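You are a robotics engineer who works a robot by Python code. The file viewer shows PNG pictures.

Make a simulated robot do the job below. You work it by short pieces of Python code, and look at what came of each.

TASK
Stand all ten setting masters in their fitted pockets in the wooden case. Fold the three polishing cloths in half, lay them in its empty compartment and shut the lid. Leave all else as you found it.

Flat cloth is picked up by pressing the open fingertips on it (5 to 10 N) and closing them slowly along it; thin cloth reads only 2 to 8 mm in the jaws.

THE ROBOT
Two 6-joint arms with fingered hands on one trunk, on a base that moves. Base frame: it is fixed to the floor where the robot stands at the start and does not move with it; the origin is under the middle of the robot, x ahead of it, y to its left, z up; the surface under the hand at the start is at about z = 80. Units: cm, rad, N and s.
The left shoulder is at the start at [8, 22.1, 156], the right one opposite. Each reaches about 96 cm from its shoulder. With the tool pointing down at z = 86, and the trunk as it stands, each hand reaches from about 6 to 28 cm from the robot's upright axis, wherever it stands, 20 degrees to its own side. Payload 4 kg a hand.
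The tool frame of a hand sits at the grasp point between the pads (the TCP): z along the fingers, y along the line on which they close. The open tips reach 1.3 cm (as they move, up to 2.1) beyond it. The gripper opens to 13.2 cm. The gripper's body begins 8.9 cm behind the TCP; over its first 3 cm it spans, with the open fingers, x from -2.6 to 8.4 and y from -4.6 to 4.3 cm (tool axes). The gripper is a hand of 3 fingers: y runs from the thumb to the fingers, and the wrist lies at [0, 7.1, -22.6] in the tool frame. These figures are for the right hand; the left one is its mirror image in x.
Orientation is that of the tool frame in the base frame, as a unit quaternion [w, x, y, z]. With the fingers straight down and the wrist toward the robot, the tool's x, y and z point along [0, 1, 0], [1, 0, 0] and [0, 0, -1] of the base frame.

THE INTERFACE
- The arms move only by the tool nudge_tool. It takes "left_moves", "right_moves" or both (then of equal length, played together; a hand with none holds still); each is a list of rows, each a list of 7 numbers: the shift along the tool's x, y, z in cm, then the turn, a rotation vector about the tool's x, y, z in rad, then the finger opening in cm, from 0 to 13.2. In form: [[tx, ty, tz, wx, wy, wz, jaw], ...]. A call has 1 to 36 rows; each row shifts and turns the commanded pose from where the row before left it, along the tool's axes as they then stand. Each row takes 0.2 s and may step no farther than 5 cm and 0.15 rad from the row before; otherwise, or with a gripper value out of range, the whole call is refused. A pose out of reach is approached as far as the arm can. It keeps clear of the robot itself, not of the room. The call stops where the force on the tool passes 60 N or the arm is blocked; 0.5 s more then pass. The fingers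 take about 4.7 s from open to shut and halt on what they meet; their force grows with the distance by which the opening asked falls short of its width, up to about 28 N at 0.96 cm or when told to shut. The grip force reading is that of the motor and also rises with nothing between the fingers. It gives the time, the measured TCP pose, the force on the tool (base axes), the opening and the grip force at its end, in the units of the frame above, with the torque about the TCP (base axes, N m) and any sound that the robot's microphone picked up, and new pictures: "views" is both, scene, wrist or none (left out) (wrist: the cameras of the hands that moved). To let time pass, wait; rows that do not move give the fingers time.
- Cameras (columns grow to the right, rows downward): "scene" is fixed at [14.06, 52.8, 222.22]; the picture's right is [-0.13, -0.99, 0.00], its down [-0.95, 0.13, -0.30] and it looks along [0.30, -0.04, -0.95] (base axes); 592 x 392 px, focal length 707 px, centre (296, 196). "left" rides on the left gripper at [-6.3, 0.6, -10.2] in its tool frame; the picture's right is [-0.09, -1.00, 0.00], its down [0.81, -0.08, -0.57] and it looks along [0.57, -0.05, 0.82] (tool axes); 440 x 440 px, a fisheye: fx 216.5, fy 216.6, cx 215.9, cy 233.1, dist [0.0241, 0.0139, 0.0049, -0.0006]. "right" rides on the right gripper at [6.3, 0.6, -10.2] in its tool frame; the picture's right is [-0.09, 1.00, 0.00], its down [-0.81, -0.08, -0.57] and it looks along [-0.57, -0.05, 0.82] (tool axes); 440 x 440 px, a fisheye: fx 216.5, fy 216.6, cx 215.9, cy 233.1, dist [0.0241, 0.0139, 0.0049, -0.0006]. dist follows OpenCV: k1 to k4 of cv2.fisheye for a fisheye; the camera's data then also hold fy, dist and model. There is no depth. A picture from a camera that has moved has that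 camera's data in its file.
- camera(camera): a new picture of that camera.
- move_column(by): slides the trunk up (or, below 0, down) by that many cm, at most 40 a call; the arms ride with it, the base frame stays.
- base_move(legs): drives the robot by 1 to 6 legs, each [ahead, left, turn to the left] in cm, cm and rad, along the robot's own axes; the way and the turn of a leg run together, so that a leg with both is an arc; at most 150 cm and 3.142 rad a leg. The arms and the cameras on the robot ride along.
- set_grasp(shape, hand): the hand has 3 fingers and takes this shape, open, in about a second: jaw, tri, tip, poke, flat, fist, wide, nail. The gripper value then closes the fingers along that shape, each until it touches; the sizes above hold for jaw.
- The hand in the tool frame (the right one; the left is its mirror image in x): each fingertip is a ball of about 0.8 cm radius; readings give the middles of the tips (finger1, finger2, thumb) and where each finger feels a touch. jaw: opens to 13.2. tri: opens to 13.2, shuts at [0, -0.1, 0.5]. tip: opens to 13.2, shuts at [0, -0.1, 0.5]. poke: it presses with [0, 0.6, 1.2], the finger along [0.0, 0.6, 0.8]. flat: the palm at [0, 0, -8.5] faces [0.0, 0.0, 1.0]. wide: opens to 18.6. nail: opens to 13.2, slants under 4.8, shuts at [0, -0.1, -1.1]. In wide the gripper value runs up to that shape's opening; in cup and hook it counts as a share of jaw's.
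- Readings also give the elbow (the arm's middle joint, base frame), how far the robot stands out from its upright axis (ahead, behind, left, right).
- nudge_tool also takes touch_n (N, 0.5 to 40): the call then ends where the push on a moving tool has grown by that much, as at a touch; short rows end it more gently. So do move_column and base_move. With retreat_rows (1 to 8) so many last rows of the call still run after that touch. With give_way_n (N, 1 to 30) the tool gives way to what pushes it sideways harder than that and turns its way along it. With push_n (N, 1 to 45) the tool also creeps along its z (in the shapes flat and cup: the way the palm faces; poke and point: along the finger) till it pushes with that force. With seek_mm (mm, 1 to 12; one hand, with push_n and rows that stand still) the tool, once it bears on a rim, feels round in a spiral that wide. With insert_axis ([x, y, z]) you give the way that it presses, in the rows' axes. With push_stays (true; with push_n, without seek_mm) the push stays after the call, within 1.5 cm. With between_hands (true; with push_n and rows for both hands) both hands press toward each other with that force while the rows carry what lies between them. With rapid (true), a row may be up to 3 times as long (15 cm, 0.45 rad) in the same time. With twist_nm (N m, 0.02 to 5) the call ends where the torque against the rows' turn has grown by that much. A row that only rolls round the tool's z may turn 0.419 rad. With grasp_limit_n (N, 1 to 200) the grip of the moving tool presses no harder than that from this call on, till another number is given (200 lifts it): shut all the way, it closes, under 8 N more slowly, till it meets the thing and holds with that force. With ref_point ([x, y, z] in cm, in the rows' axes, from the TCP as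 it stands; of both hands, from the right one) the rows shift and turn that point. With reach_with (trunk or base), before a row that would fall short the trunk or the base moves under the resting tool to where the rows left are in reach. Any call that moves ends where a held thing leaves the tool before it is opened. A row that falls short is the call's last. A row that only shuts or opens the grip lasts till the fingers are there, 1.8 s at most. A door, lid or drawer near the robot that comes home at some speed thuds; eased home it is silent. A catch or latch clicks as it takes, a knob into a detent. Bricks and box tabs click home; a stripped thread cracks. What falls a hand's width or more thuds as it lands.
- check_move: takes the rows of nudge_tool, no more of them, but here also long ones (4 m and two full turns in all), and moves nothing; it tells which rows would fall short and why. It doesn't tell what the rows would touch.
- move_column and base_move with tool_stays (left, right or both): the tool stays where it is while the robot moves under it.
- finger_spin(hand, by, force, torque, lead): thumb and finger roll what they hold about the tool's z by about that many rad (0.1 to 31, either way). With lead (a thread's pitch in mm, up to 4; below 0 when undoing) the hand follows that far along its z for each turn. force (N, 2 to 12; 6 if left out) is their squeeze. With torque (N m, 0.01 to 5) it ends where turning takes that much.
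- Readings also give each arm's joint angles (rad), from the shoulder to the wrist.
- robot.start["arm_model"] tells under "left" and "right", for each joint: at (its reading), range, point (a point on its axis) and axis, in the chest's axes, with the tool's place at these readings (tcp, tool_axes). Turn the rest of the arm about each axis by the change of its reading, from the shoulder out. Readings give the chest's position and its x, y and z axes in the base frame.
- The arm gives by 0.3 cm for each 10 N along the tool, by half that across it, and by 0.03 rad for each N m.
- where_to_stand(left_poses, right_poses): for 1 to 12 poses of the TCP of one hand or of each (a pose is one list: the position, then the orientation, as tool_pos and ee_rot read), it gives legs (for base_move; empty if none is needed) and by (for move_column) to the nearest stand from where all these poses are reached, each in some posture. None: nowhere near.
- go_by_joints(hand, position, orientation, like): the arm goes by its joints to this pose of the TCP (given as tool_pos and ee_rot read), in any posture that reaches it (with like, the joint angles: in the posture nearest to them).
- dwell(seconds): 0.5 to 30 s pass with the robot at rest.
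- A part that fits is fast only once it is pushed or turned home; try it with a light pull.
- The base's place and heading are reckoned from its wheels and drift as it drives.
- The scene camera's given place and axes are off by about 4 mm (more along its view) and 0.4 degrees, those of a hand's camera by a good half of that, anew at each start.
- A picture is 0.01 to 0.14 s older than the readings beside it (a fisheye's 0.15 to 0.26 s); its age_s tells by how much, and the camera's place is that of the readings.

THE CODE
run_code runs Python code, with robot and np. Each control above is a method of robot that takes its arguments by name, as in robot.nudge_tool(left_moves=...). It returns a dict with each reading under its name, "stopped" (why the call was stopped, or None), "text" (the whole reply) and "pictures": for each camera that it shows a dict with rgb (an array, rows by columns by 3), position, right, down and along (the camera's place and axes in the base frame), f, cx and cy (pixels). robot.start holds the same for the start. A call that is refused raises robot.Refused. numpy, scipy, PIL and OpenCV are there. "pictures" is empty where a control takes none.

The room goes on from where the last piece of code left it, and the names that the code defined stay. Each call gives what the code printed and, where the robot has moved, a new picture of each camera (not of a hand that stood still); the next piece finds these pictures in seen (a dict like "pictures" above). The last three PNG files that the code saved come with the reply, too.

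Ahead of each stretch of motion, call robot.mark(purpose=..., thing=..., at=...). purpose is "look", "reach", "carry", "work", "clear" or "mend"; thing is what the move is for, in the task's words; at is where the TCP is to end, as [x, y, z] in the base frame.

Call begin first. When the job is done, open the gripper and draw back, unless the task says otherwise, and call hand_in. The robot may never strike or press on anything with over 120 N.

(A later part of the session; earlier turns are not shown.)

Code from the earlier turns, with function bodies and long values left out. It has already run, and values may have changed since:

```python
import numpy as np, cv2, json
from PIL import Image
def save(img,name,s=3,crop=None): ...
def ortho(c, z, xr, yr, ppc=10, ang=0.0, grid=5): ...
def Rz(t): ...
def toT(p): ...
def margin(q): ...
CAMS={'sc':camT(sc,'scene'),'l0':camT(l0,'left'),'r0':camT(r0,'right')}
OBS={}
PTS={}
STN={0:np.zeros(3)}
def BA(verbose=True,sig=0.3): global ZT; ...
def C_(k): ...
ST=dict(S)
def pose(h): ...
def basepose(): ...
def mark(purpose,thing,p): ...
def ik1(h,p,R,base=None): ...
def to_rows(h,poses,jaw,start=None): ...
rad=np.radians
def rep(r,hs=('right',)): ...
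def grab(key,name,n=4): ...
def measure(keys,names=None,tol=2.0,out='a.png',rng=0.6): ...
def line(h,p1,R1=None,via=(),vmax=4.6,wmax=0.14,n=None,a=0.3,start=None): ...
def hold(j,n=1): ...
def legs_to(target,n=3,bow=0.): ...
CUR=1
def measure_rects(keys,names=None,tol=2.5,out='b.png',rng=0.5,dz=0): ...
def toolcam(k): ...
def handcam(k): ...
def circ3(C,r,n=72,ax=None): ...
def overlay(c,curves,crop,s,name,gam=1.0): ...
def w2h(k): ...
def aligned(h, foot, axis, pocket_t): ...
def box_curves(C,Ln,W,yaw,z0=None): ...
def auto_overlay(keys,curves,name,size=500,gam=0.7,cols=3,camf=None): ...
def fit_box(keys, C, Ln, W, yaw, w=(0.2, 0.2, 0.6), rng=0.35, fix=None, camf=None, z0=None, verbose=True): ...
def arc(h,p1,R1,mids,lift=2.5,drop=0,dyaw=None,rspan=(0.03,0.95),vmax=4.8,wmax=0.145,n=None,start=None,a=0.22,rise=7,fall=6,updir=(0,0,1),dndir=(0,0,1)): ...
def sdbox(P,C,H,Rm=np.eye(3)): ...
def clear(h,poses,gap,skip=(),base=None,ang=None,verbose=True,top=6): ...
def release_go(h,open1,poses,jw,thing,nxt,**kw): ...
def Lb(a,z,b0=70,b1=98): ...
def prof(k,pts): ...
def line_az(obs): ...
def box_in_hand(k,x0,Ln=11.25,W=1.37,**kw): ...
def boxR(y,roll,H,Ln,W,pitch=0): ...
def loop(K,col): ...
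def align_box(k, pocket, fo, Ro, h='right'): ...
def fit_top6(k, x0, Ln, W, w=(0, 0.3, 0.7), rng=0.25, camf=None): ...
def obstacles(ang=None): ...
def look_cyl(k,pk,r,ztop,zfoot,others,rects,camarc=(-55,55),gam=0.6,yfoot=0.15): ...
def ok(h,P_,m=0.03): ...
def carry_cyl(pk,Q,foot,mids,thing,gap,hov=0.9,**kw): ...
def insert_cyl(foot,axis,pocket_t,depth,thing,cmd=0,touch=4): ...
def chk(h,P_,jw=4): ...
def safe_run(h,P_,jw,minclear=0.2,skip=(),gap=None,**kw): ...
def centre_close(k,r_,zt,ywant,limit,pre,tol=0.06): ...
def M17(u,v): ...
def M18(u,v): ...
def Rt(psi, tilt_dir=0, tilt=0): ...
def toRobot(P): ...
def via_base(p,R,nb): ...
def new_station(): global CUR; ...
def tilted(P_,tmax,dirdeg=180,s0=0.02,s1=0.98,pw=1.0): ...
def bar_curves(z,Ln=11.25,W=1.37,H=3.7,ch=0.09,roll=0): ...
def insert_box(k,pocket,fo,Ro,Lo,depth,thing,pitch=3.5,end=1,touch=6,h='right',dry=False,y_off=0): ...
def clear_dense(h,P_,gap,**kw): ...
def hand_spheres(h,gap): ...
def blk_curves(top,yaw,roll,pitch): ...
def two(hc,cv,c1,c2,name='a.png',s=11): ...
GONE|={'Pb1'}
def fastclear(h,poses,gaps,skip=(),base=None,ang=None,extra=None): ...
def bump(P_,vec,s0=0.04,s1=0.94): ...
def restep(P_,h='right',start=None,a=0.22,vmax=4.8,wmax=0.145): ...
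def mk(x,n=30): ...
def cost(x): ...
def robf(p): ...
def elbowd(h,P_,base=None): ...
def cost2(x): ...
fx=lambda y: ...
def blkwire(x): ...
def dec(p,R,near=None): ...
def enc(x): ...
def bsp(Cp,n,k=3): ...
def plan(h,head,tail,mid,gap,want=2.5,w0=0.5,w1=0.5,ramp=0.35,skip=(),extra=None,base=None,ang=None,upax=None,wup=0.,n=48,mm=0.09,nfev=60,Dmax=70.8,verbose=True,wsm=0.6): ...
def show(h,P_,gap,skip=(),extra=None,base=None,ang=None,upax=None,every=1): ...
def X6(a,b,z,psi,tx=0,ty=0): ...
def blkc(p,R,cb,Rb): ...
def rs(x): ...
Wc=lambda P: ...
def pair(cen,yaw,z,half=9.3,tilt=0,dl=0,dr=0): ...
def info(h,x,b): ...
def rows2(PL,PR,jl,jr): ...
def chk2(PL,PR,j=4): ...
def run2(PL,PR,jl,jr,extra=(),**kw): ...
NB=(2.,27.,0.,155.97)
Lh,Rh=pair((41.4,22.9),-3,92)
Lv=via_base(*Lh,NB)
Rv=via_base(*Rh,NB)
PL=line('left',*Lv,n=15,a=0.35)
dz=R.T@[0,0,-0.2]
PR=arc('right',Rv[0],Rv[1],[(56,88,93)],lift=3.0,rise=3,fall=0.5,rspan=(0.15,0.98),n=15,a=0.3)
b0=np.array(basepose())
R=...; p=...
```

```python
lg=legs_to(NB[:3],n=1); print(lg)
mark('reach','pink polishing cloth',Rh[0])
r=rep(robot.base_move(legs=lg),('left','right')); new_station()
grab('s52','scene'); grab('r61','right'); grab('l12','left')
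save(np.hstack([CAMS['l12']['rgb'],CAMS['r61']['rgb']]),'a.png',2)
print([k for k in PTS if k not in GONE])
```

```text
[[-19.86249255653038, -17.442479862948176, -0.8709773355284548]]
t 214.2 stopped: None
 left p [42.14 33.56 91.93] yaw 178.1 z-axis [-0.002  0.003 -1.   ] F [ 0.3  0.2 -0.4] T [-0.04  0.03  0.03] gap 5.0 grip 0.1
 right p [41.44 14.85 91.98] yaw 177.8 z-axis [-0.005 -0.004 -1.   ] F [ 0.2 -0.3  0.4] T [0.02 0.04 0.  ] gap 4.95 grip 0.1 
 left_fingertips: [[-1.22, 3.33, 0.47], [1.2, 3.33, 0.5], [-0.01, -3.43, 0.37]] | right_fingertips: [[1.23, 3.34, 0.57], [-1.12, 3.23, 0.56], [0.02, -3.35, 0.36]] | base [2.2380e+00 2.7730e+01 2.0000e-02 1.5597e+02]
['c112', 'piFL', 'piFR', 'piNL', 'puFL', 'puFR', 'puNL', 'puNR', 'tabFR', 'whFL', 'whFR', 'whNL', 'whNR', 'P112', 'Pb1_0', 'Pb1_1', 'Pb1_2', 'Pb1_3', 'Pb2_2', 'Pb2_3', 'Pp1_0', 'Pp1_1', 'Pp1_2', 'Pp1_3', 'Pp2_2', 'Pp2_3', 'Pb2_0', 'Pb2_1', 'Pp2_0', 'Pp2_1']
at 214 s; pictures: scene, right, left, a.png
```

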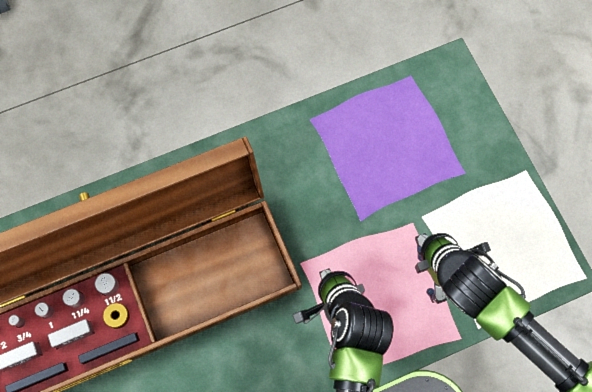

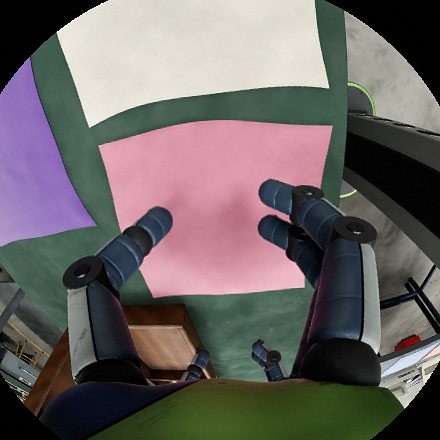

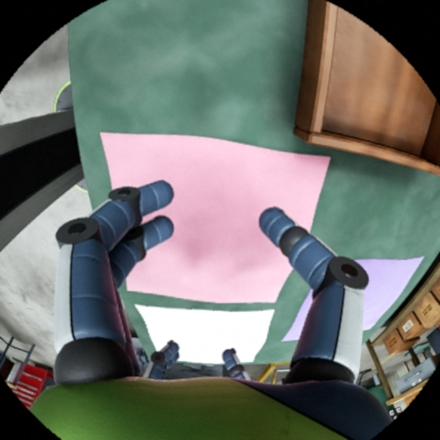

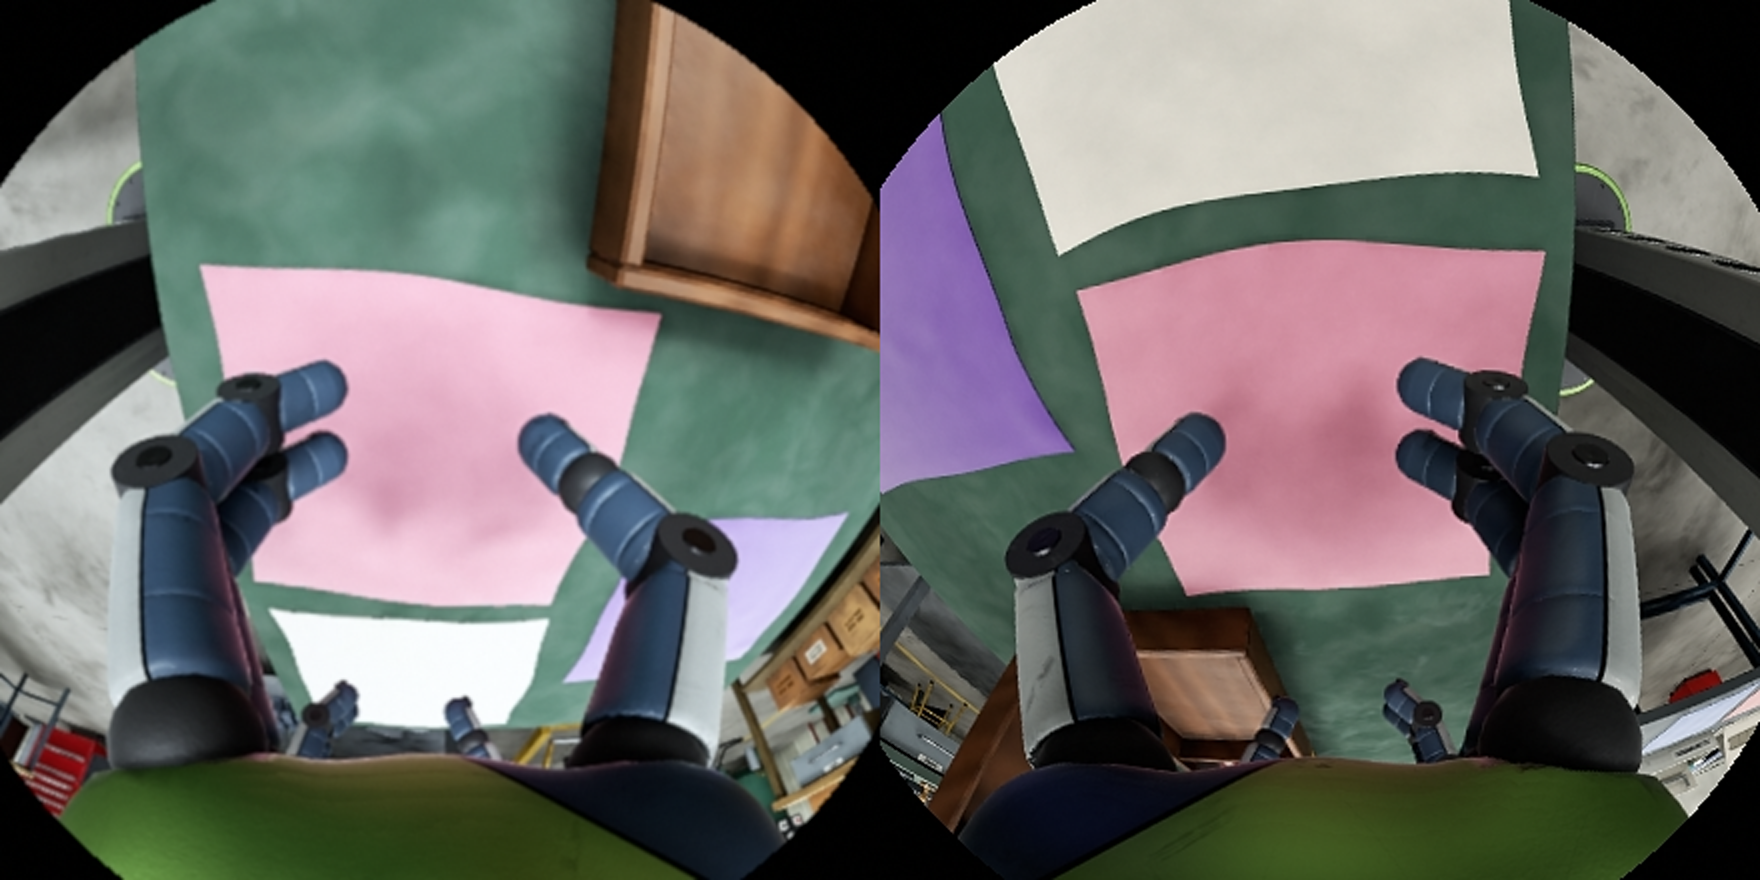

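```python
cl_names=[k for k in PTS if k[:2] in('pi','pu','wh')]
measure(['r61','l12'],cl_names,tol=14,out='b.png',rng=1.2); BA(cl_names)
Image.fromarray(np.hstack([ortho(C_(k),80.05,(24,60),(4,42),18,0,5) for k in('l12','r61')])).save('a.png'); print(pose('left')[0],pose('right')[0],basepose())
```

```text
ZT 79.89 +- 0.13 {0: array([0., 0., 0.]), 1: array([-0.2303,  1.0383,  0.0126]), 2: array([-0.1656,  1.0605,  0.0155]), 3: array([-0.1169,  0.1639,  0.0027])}
scene [ 0.25 -0.06  0.32] [-0.0035  0.0016  0.0028] +- [0.24 0.24 0.13]
left [0.11 0.08 0.02] [ 0.0017 -0.0003 -0.002 ] +- [0.07 0.08 0.11]
right [0.1  0.04 0.01] [-0.0011 -0.0005  0.0022] +- [0.02 0.08 0.1 ]
rms {'l0': 0.15, 'l1': 0.22, 'l12': 3.7, 'r0': 0.12, 'r1': 0.12, 'r10': 0.27, 'r13': 0.2, 'r14': 0.07, 'r16': 0.05, 'r17': 0.16, 'r2': 0.11, 'r20': 0.06, 'r21': 0.06, 'r24': 0.14, 'r26': 0.1, 'r27': 0.07, 'r28': 0.06, 'r29': 0.11, 'r3': 0.23, 'r31': 0.06, 'r32': 0.02, 'r34': 0.2, 'r36': 0.22, 'r37': 0.18, 'r39': 0.07, 'r41': 0.07, 'r42': 0.29, 'r45': 0.14, 'r51': 0.04, 'r6': 0.08, 'r61': 0.27, 'r7': 0.08, 'r8': 0.06, 'r9': 0.22, 'sc': 0.16, 'sc1': 0.18, 'sc6': 0.16}
bad [('puFR', 'l12', array([  7.1, -10.8])), ('puNL', 'l12', array([ 2.9, -7.2])), ('whNR', 'l12', array([ 8.1, -2.3]))]
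    piFL [54.42 34.49 80.05] [0.05 0.04 0.13]
    piFR [53.07  9.52 80.04] [0.03 0.04 0.13]
    piNL [29.18 36.05 80.02] [0.06 0.06 0.14]
    puFL [82.88 20.05 79.93] [0.05 0.04 0.14]
    puFR [83.58 -4.94 80.06] [0.05 0.04 0.13]
    puNL [57.56 19.38 80.02] [0.04 0.04 0.13]
    puNR [58.37 -5.52 80.1 ] [0.03 0.03 0.13]
    whFL [53.5   7.4  79.97] [0.03 0.04 0.13]
    whFR [ 53.92 -17.6   80.08] [0.03 0.03 0.13]
    whNL [28.15  7.21 79.95] [0.05 0.05 0.13]
    whNR [ 28.51 -17.81  80.23] [0.07 0.09 0.16]
[41.82077925 32.67993095 91.93      ] [40.88107517 13.97695108 91.98      ] (np.float64(1.845498072070845), np.float64(27.351573341851463), np.float64(0.00744654184874832), 155.97)
at 214 s; pictures: b.png, a.png
```

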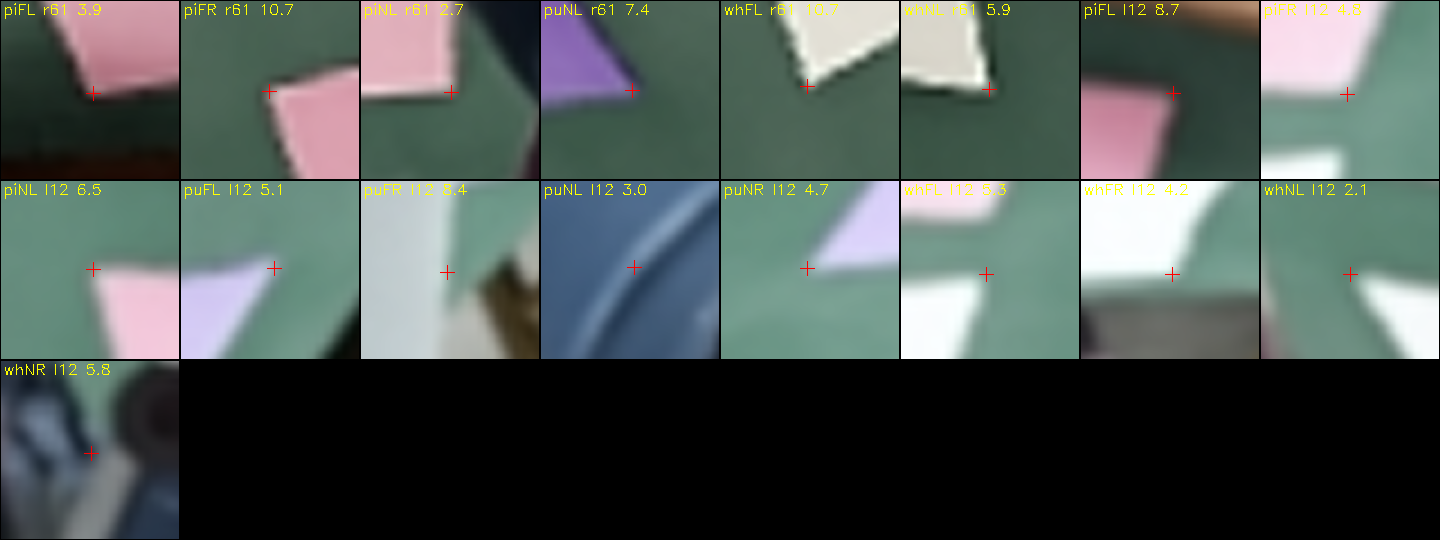

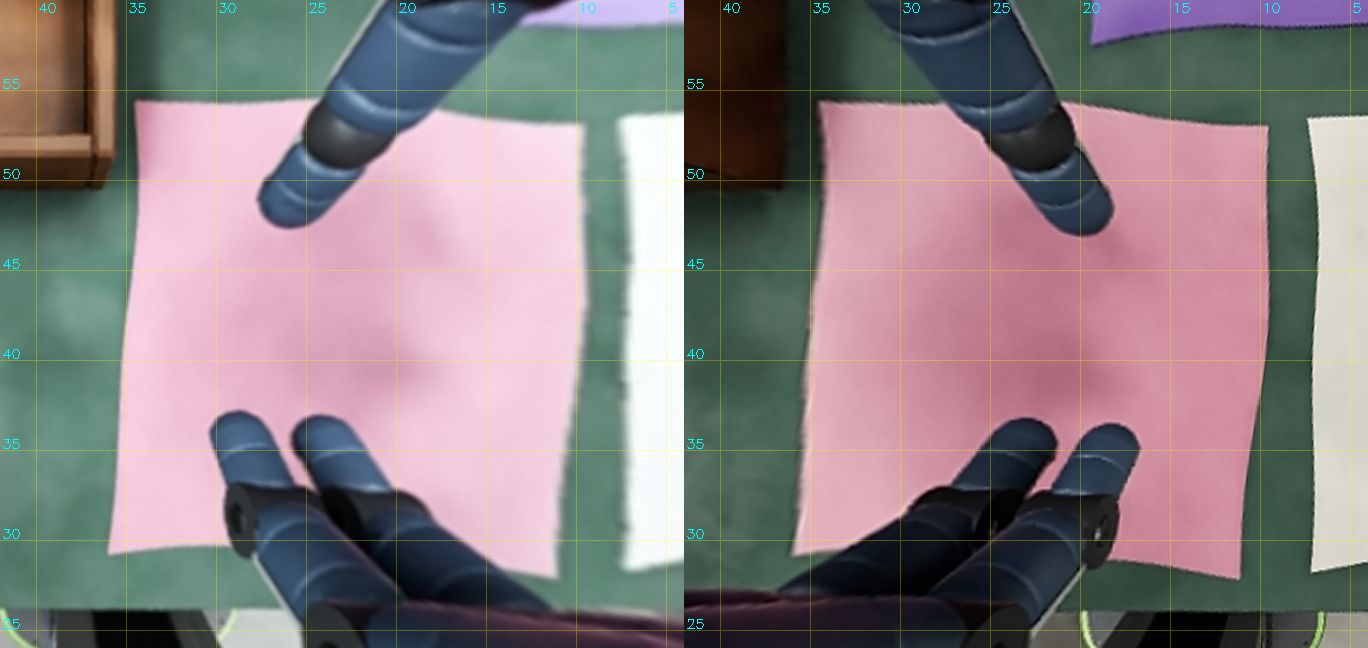

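```python
for k in (('puFR','l12'),('puNL','l12'),('whNR','l12')): OBS.pop(k,None)
import io,contextlib
with contextlib.redirect_stdout(io.StringIO()): BA(False)
print(STN[CUR])
Lg,Rg=pair((41.35,22.4),-3.9,81.95,half=9.5)
PL=line('left',*Lg,n=6,a=0.45); PR=line('right',*Rg,n=6,a=0.45); print(chk2(PL,PR)[:60])
mark('reach','pink polishing cloth',Rg[0])
run2(PL,PR,5.0,5.0)
mark('work','pink polishing cloth',Rg[0]-[0,0,.6])
r=rep(robot.nudge_tool(left_moves=hold(5.0,4),right_moves=hold(5.0,4),push_n=7,views='none'),('left','right'))
grab('r62','right'); grab('l13','left'); save(np.hstack([CAMS['l13']['rgb'],CAMS['r62']['rgb']]),'a.png',2)
```

```text
[-0.06040194  0.16580609  0.00115578]
every row is in reach / left fingertips at the last pose, as
t 216.0 stopped: None
 left p [41.91 31.79 82.03] yaw 176.1 z-axis [ 0.     0.003 -1.   ] F [ 0.5  0.4 -0.5] T [-0.05  0.07  0.04] gap 5.0 grip 0.0
 right p [40.62 12.85 82.01] yaw 176.1 z-axis [-0.003  0.    -1.   ] F [ 0.3 -0.1  0.5] T [0.01 0.05 0.  ] gap 4.95 grip 0.1 
 left_fingertips: [[-1.22, 3.33, 0.47], [1.2, 3.33, 0.5], [-0.01, -3.43, 0.37]] | right_fingertips: [[1.23, 3.34, 0.57], [-1.12, 3.23, 0.56], [0.02, -3.35, 0.36]] | left joints allow a turn about the tool's z of: [0.349, -5.76] | right joints allow a turn about the tool's z of: [5.76, -0.175] | base [1.8470e+00 2.7412e+01 6.0000e-03 1.5597e+02]
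t 217.0 stopped: None
 left p [41.95 31.83 81.45] yaw 175.9 z-axis [-0.002  0.003 -1.   ] F [-0.6  1.6  9.1] T [0.01 0.22 0.01] gap 5.08 grip 0.1
 right p [40.64 12.9  81.51] yaw 176.1 z-axis [-0.003  0.    -1.   ] F [-0.4 -0.1  6.8] T [-0.12  0.14 -0.01] gap 5.03 grip 0.1 
 left_mean force: [-0.25, 0.56, 2.2] | left_fingertips: [[-1.22, 3.33, 0.47], [1.2, 3.33, 0.5], [-0.01, -3.43, 0.37]] | right_mean force: [-0.15, -0.02, 2.65] | right_fingertips: [[1.18, 3.23, 0.47], [-1.12, 3.23, 0.56], [0.02, -3.35, 0.36]] | left joints allow a turn about the tool's z of: [0.349, -5.76] | right joints allow a turn about the tool's z of: [5.76, -0.175] | base [1.8380e+00 2.7415e+01 6.0000e-03 1.5601e+02]
at 217 s; pictures: scene, right, left, a.png
```

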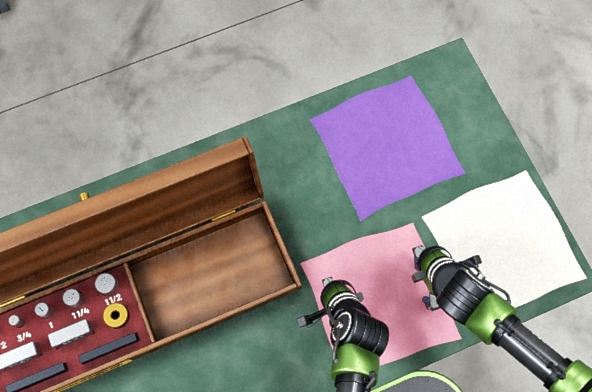

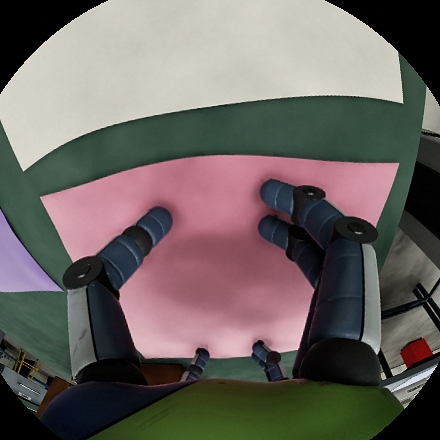

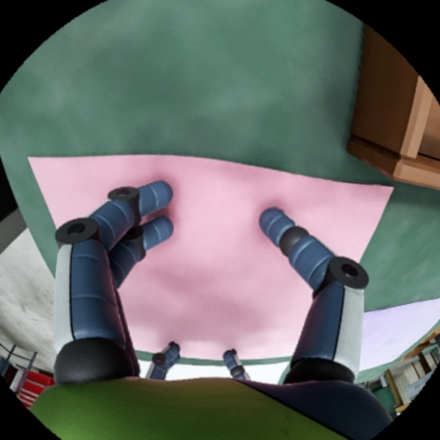

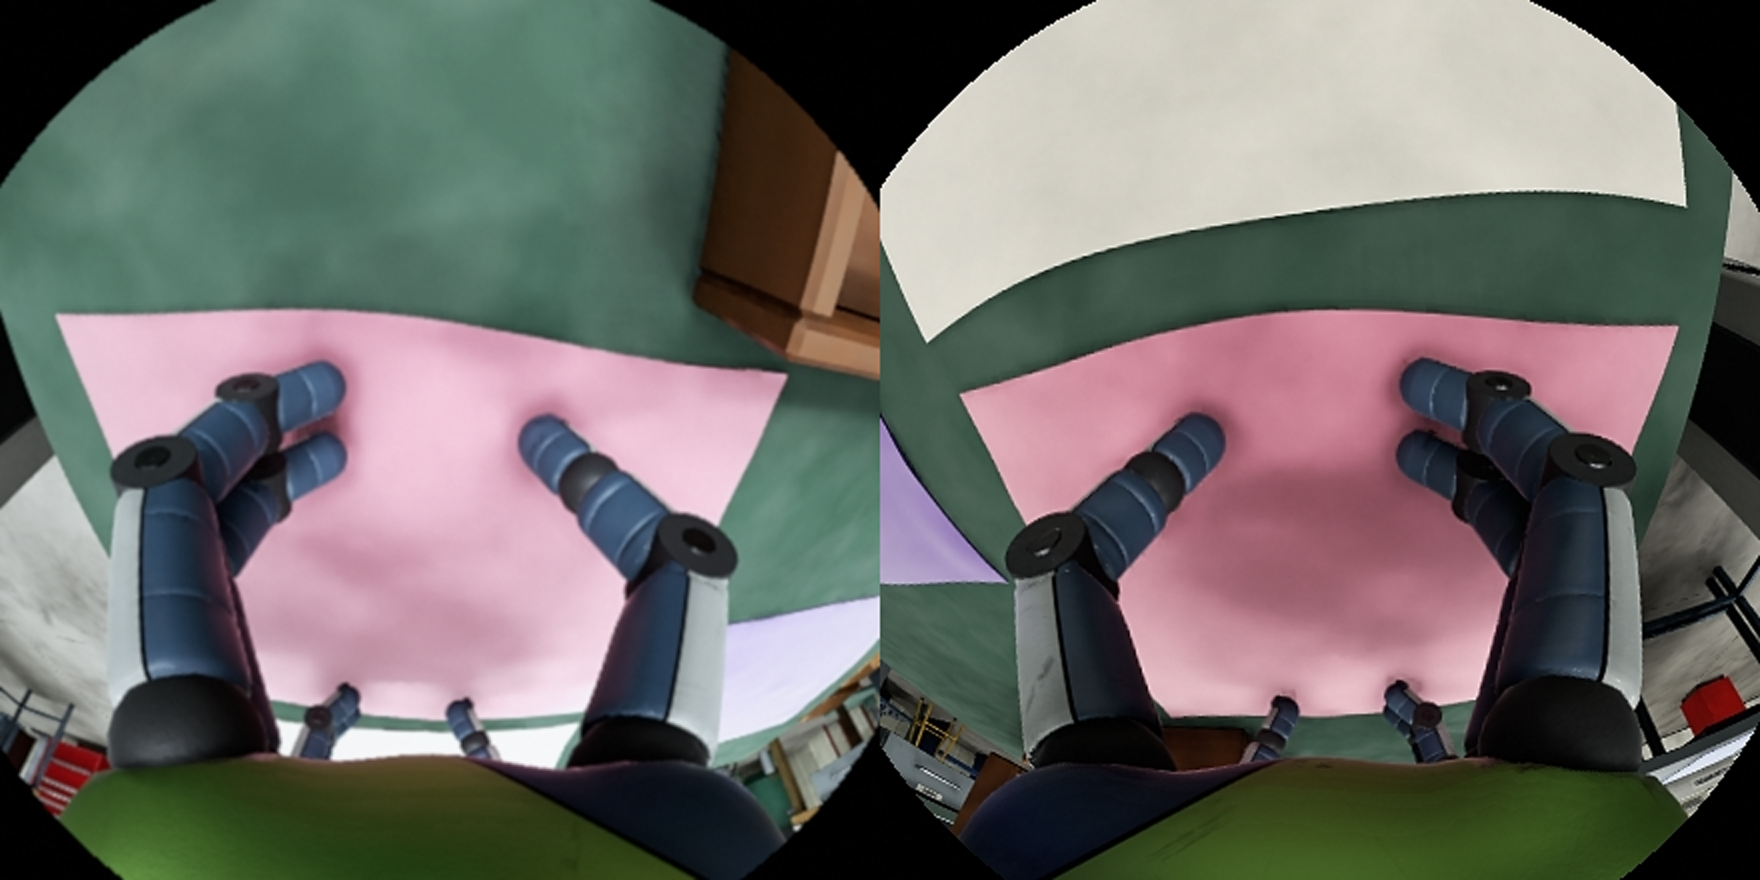

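```python
cl=[[0,0,0,0,0,0,float(j)] for j in (4.5,4.0,3.5,3.0,2.5,2.0,1.5,1.0,0.5,0,0)]
r=rep(robot.nudge_tool(left_moves=cl,right_moves=cl,push_n=7,grasp_limit_n=18,views='none'),('left','right'))
grab('r63','right'); grab('l14','left'); save(np.hstack([CAMS['l14']['rgb'],CAMS['r63']['rgb']]),'a.png',2)
```

```text
t 219.1 stopped: stopped in row 6 (left hand): the held thing left the tool; the commanded pose is now the measured one
 left p [41.87 31.81 81.23] yaw 176.1 z-axis [-0.003  0.005 -1.   ] F [-0.1  0.   0.1] T [-0.03  0.07  0.03] gap 1.48 grip 16.1
 right p [40.56 12.87 81.25] yaw 176.1 z-axis [-0.003  0.    -1.   ] F [-0.4  0.1  0.9] T [0.   0.04 0.  ] gap 1.2 grip 14.1 
 left_mean force: [-1.91, 0.6, 5.7] | left_fingertips: [[-1.24, 1.2, 0.17], [1.19, 0.96, 0.19], [0.03, -0.65, 0.02]] | right_mean force: [-1.37, -0.49, 5.33] | right_fingertips: [[1.18, 0.8, 0.15], [-1.21, 0.68, 0.22], [0.0, -0.59, -0.05]] | left joints allow a turn about the tool's z of: [0.349, -5.76] | right joints allow a turn about the tool's z of: [5.76, -0.175] | stopped in row 6 (left hand): the held thing left the tool; the commanded pose is now the measured one | base [1.8570e+00 2.7410e+01 6.0000e-03 1.5596e+02]
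at 219 s; pictures: scene, right, left, a.png
```

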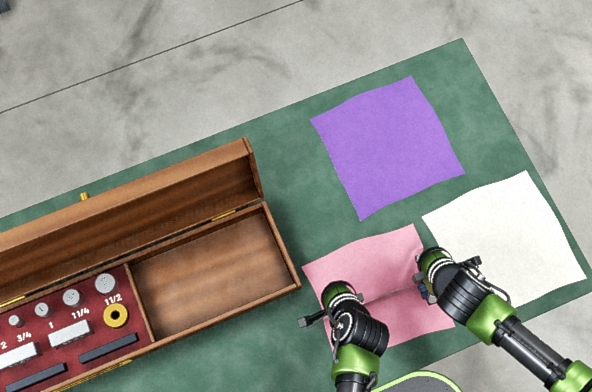

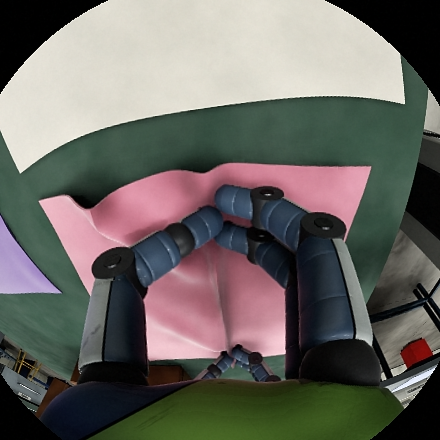

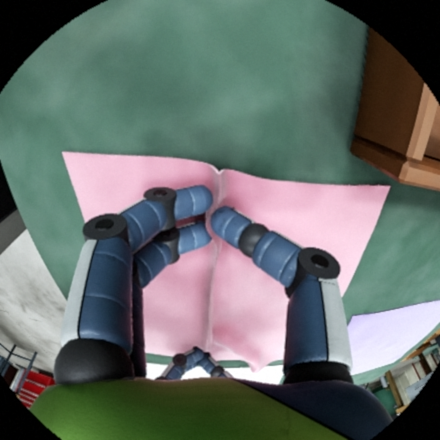

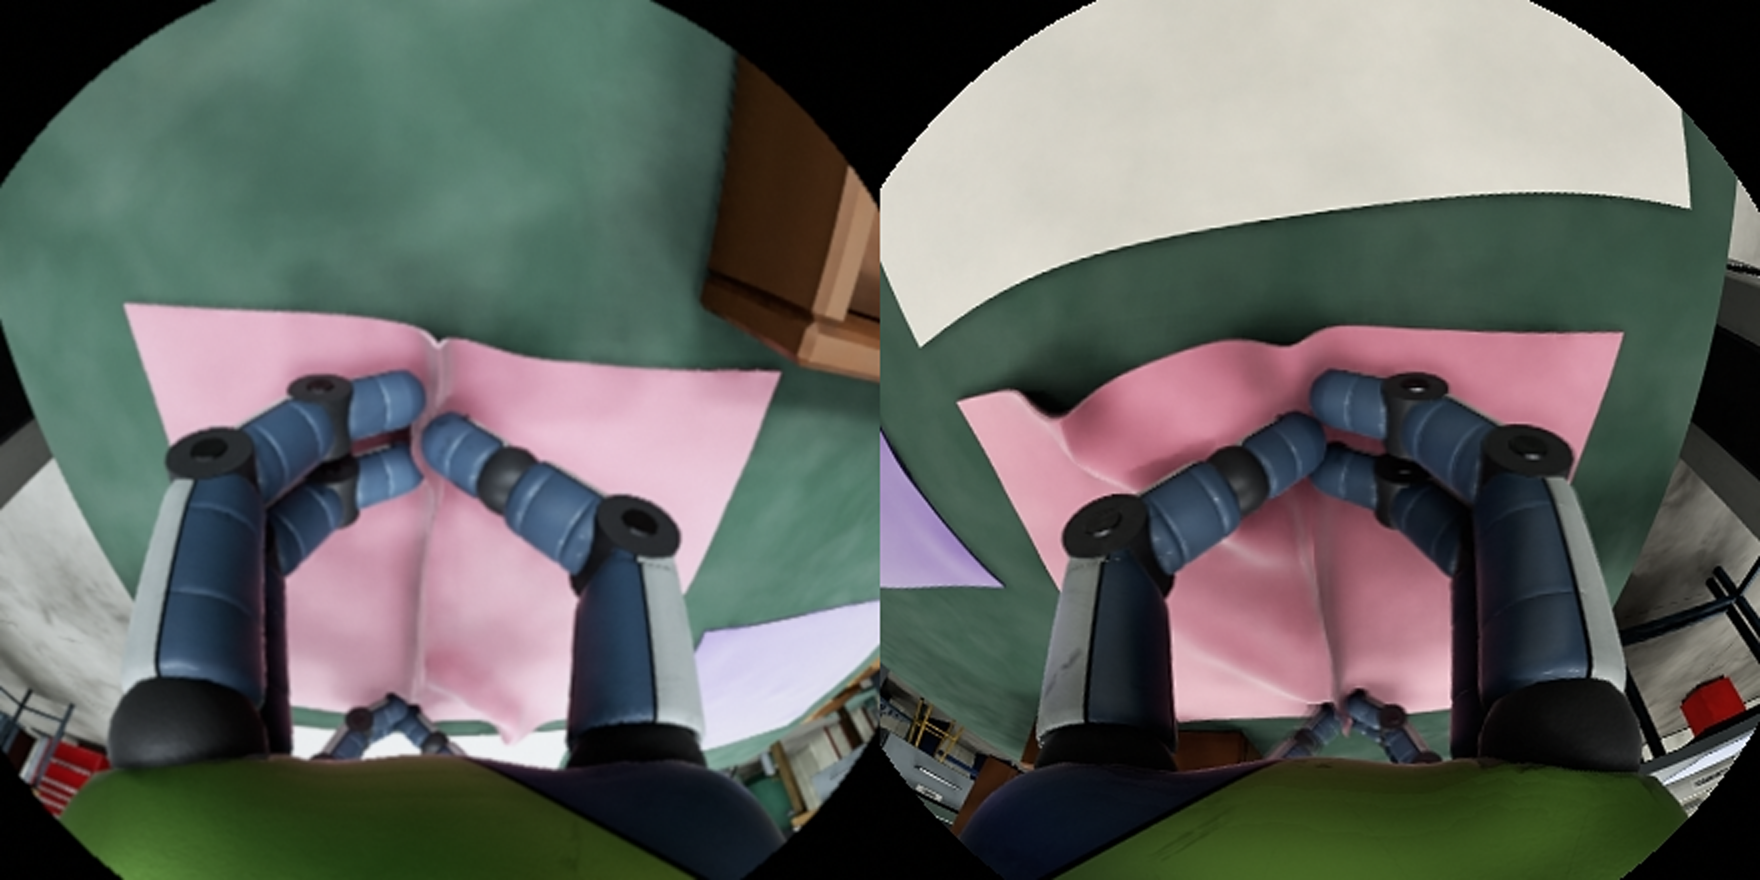

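```python
print(r['text'])
grab('s53','scene')
A=overlay(C_('l14'),[],np.array([160,150,280,270]),7,None,1.0); B=overlay(C_('r63'),[],np.array([160,150,280,270]),7,None,1.0)
Image.fromarray(np.hstack([A,B])).save('a.png')
A=overlay(C_('l14'),[],np.array([150,320,290,390]),6,None,1.3); B=overlay(C_('r63'),[],np.array([150,320,290,390]),6,None,1.0)
Image.fromarray(np.hstack([A,B])).save('b.png')
Image.fromarray(ortho(C_('s53'),80.05,(24,60),(4,42),22,0,5)).save('c.png')
```

```text
time_s: 219.1
left_tool_pos: [31.97, 41.65, 81.23]
left_ee_rot: [0.0, 0.774, -0.633, -0.003]
left_wrist_force: [-0.1, 0.0, 0.1]
left_mean force: [-1.91, 0.6, 5.7]
left_ft_torque: [-0.05, 0.06, 0.03]
left_finger_gap: 1.48
left_gripper_force: 16.1
left_shape: jaw
left_fingertips: [[-1.24, 1.2, 0.17], [1.19, 0.96, 0.19], [0.03, -0.65, 0.02]]
left_joint angles: [-0.595, -0.131, 0.0, 1.379, -0.529, -0.695, -2.306]
left_elbow: [-4.6, 50.1, 118.3]
right_tool_pos: [35.72, 23.04, 81.25]
right_ee_rot: [0.001, 0.774, -0.633, -0.001]
right_wrist_force: [-0.4, 0.0, 0.9]
right_mean force: [-1.37, -0.49, 5.33]
right_ft_torque: [-0.01, 0.04, 0.0]
right_finger_gap: 1.2
right_gripper_force: 14.1
right_shape: tri
right_fingertips: [[1.18, 0.8, 0.15], [-1.21, 0.68, 0.22], [0.0, -0.59, -0.05]]
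right_joint angles: [-0.346, -0.262, 0.0, 1.494, -0.456, -0.63, -2.438]
right_elbow: [3.4, 3.7, 118.8]
left joints allow a turn about the tool's z of: [0.349, -5.76]
right joints allow a turn about the tool's z of: [5.76, -0.175]
trunk travel left (down, up): [-81.2, 2.8]
robot x, y, heading: [-5.45, 26.81, 0.274]
stands out: [46.0, 29.0, 32.0, 31.0]
chest position: [-5.14, 26.33, 155.96]
chest axes: [[0.9636, 0.2674, -0.001], [-0.2674, 0.9636, 0.0001], [0.001, 0.0001, 1.0]]
stopped in row 6 (left hand): the held thing left the tool; the commanded pose is now the measured one
at 219 s; pictures: a.png, b.png, c.png
```

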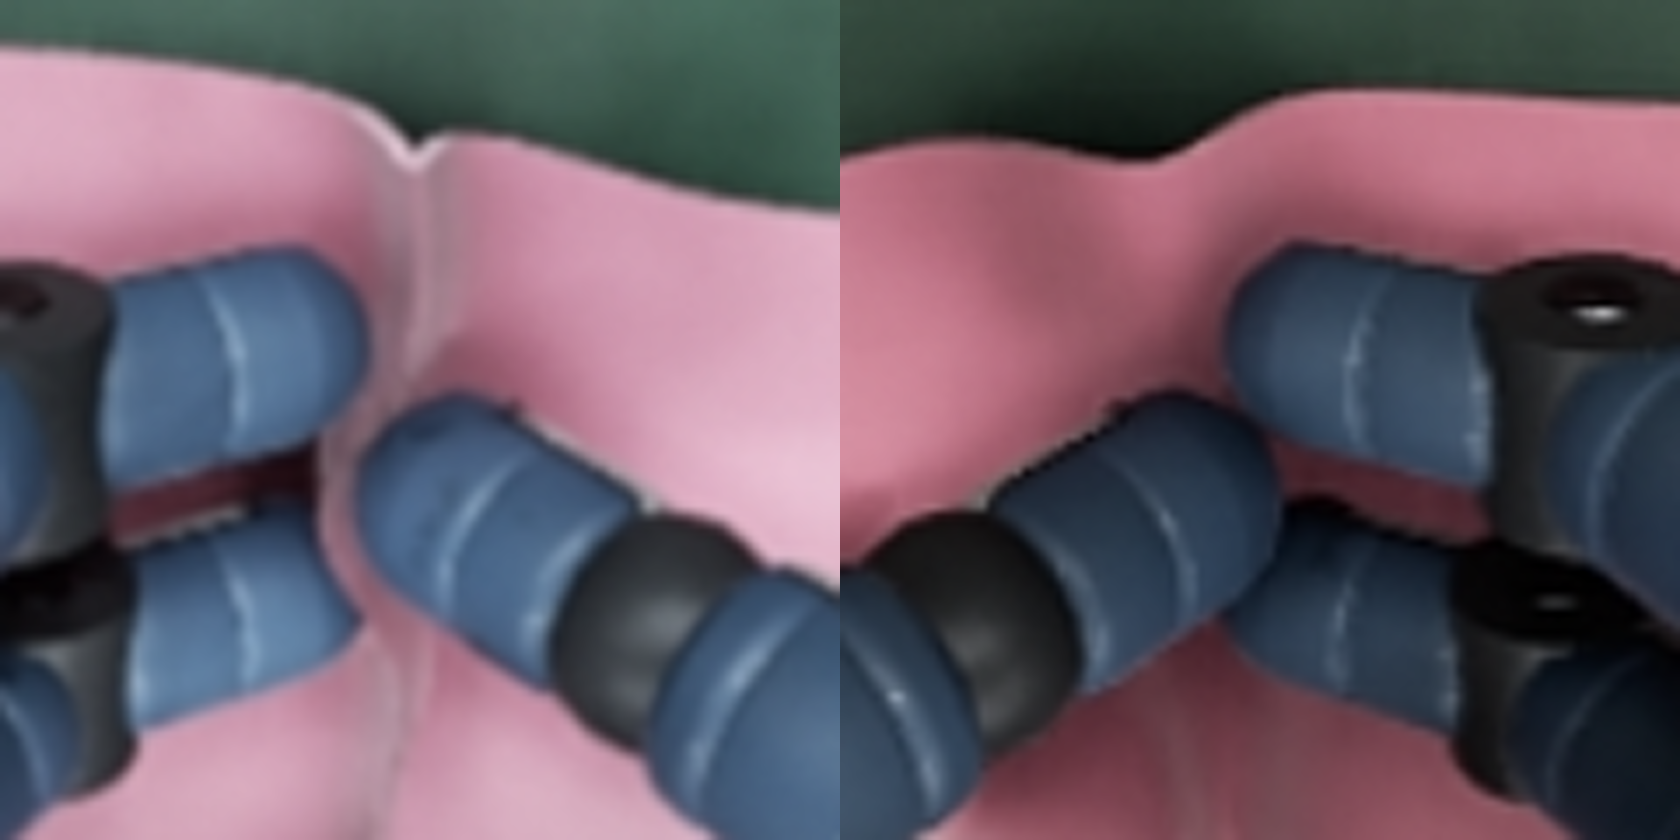

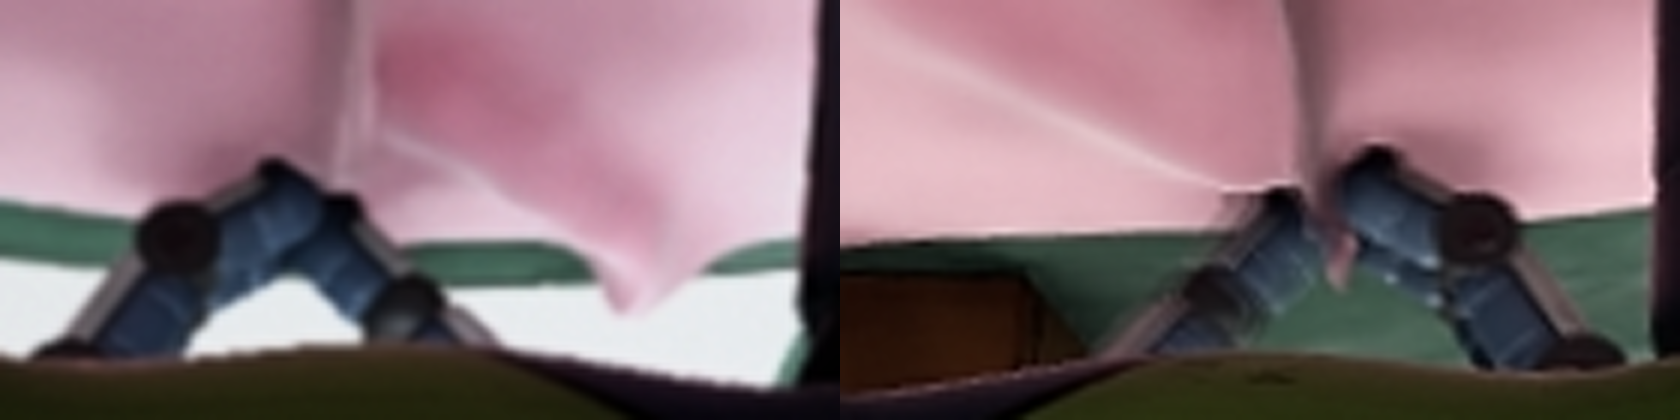

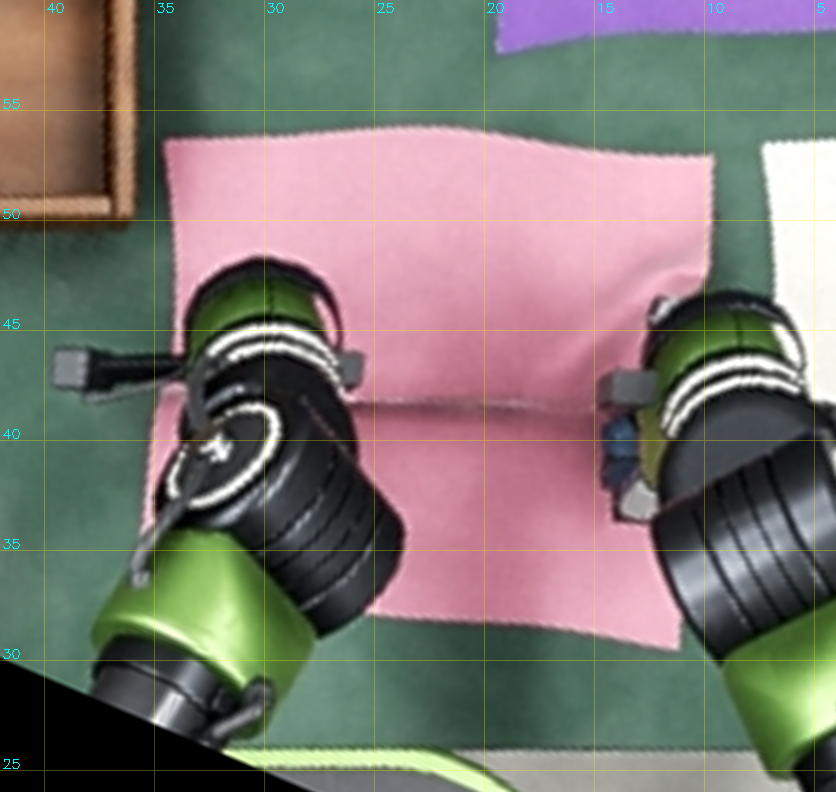

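```python
Image.fromarray(np.hstack([ortho(C_(k),80.05,(26,58),(4,40),22,0,2) for k in('l14','r63')])).save('a.png')
```

```text
at 219 s; pictures: a.png
```

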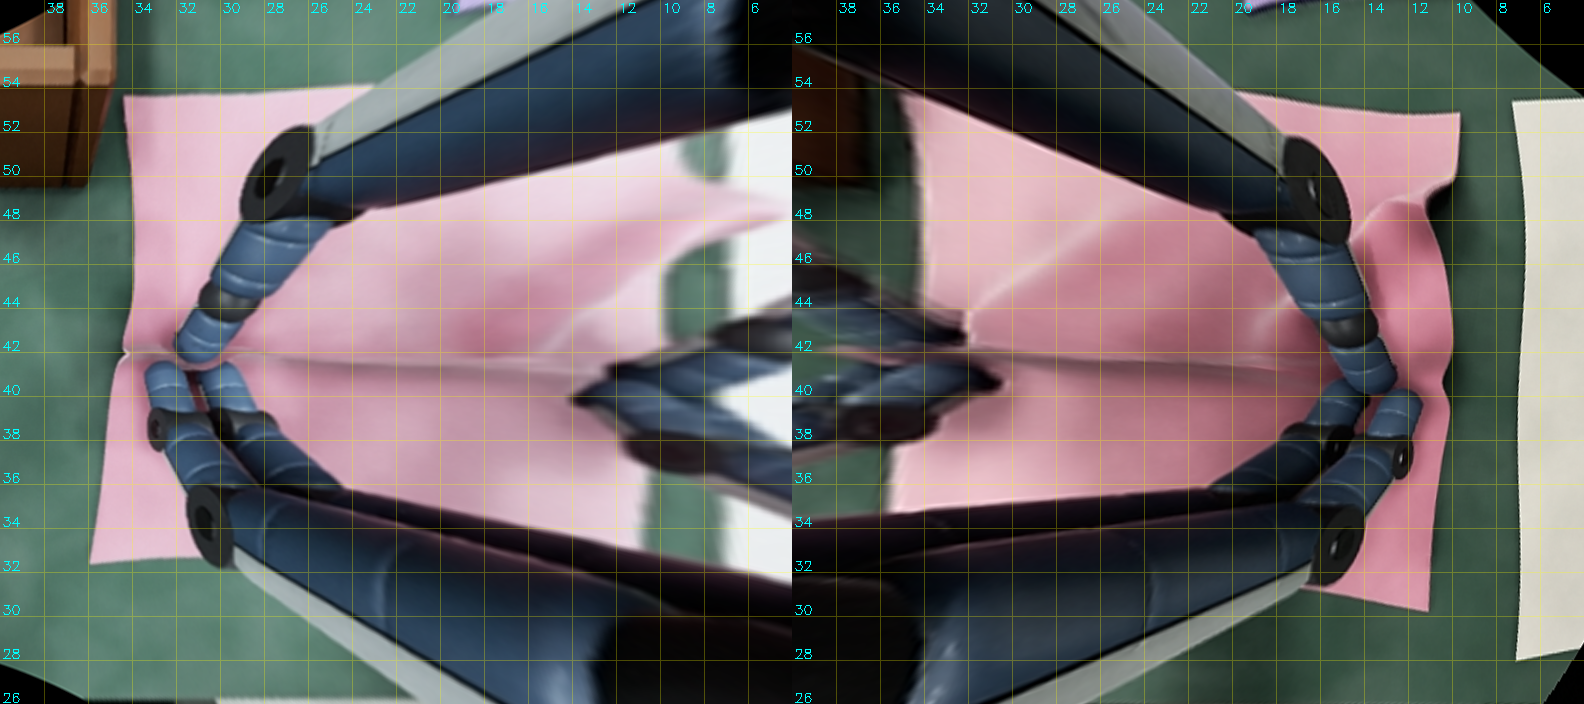

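```python
def cop(h):
    F=toT(ST[h+'_wrist_force'])-Z0[h][0]; T=toT(ST[h+'_ft_torque'])-Z0[h][1]
    return round(F[2],1),round(F[0],1),round((-1.25*F[0]-100*T[1])/max(F[2],0.5),2)
Z0={'left':(np.array([0.3,0.3,-0.4]),np.array([-0.04,0.07,0.03])),'right':(np.array([0.2,-0.1,0.5]),np.array([0.01,0.05,0.]))}
QL=Rt(176,-4,2.0); QR=Rt(176,-4,2.0)
tl=np.array([43.15,31.8,81.9]); tr=np.array([42.4,13.35,81.9]); pl,Rl=pose('left'); pr,Rr=pose('right')
def hop(p,R,t,Q): return [(p+[0,0,.5],R),(p+(t-p)*[.25,.25,0]+[0,0,1.7],Q),(p+(t-p)*[.7,.7,0]+[0,0,2.3],Q),(p+(t-p)*[.95,.95,0]+[0,0,2.3],Q),(t+[0,0,1.2],Q),(t+[0,0,.4],Q),(t,Q)]
PL=hop(pl,Rl,tl,QL); PR=hop(pr,Rr,tr,QR); print(chk2(PL,PR)[:40])
mark('mend','pink polishing cloth',tr)
run2(PL,PR,3.8,5.0)
Z0={h:(toT(ST[h+'_wrist_force']),toT(ST[h+'_ft_torque'])) for h in('left','right')}
r=rep(robot.nudge_tool(left_moves=hold(3.8,4),right_moves=hold(5.0,4),push_n=8,views='none'),('left','right')); print(cop('left'),cop('right'))
grab('r64','right'); grab('l15','left'); save(np.hstack([CAMS['l15']['rgb'],CAMS['r64']['rgb']]),'a.png',2)
```

```text
every row is in reach / left fingertips 
t 221.2 stopped: None
 left p [43.19 31.84 81.87] yaw 176.1 z-axis [-0.033  0.006 -0.999] F [-0.   0.6 -0.4] T [-0.09 -0.    0.02] gap 3.8 grip 0.1
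 right p [42.39 13.34 81.84] yaw 176.1 z-axis [-0.037  0.003 -0.999] F [0.6 0.  0.3] T [-0.01  0.1   0.  ] gap 4.85 grip 0.0 
 left_fingertips: [[-1.11, 2.66, 0.48], [1.23, 2.72, 0.5], [-0.03, -2.78, 0.47]] | right_fingertips: [[1.25, 3.31, 0.49], [-1.22, 3.32, 0.57], [0.03, -3.45, 0.49]] | left joints allow a turn about the tool's z of: [0.175, -5.76] | right joints allow a turn about the tool's z of: [5.76, -0.175] | base [1.8470e+00 2.7412e+01 6.0000e-03 1.5597e+02]
t 222.6 stopped: None
 left p [43.26 31.79 81.5 ] yaw 176.1 z-axis [-0.023  0.005 -1.   ] F [-0.8  1.5  8.7] T [-0.04 -0.17  0.07] gap 3.8 grip 0.0
 right p [42.43 13.38 81.51] yaw 176.1 z-axis [-0.028  0.002 -1.   ] F [0.4 0.8 5.1] T [-0.01 -0.11  0.04] gap 5.03 grip 0.1 
 left_mean force: [-0.36, 1.21, 5.92] | left_fingertips: [[-1.11, 2.66, 0.48], [1.23, 2.72, 0.5], [-0.01, -2.7, 0.43]] | right_mean force: [0.42, 0.41, 4.66] | right_fingertips: [[1.25, 3.31, 0.49], [-1.22, 3.32, 0.57], [-0.06, -3.38, 0.36]] | right_touch: [-, -, [-0.02, -3.69, 1.43]] | left joints allow a turn about the tool's z of: [0.175, -5.76] | right joints allow a turn about the tool's z of: [5.76, -0.175] | base [1.8380e+00 2.7415e+01 6.0000e-03 1.5597e+02]
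(np.float64(9.1), np.float64(-0.8), np.float64(1.89)) (np.float64(4.8), np.float64(-0.2), np.float64(4.4))
at 223 s; pictures: scene, right, left, a.png
```

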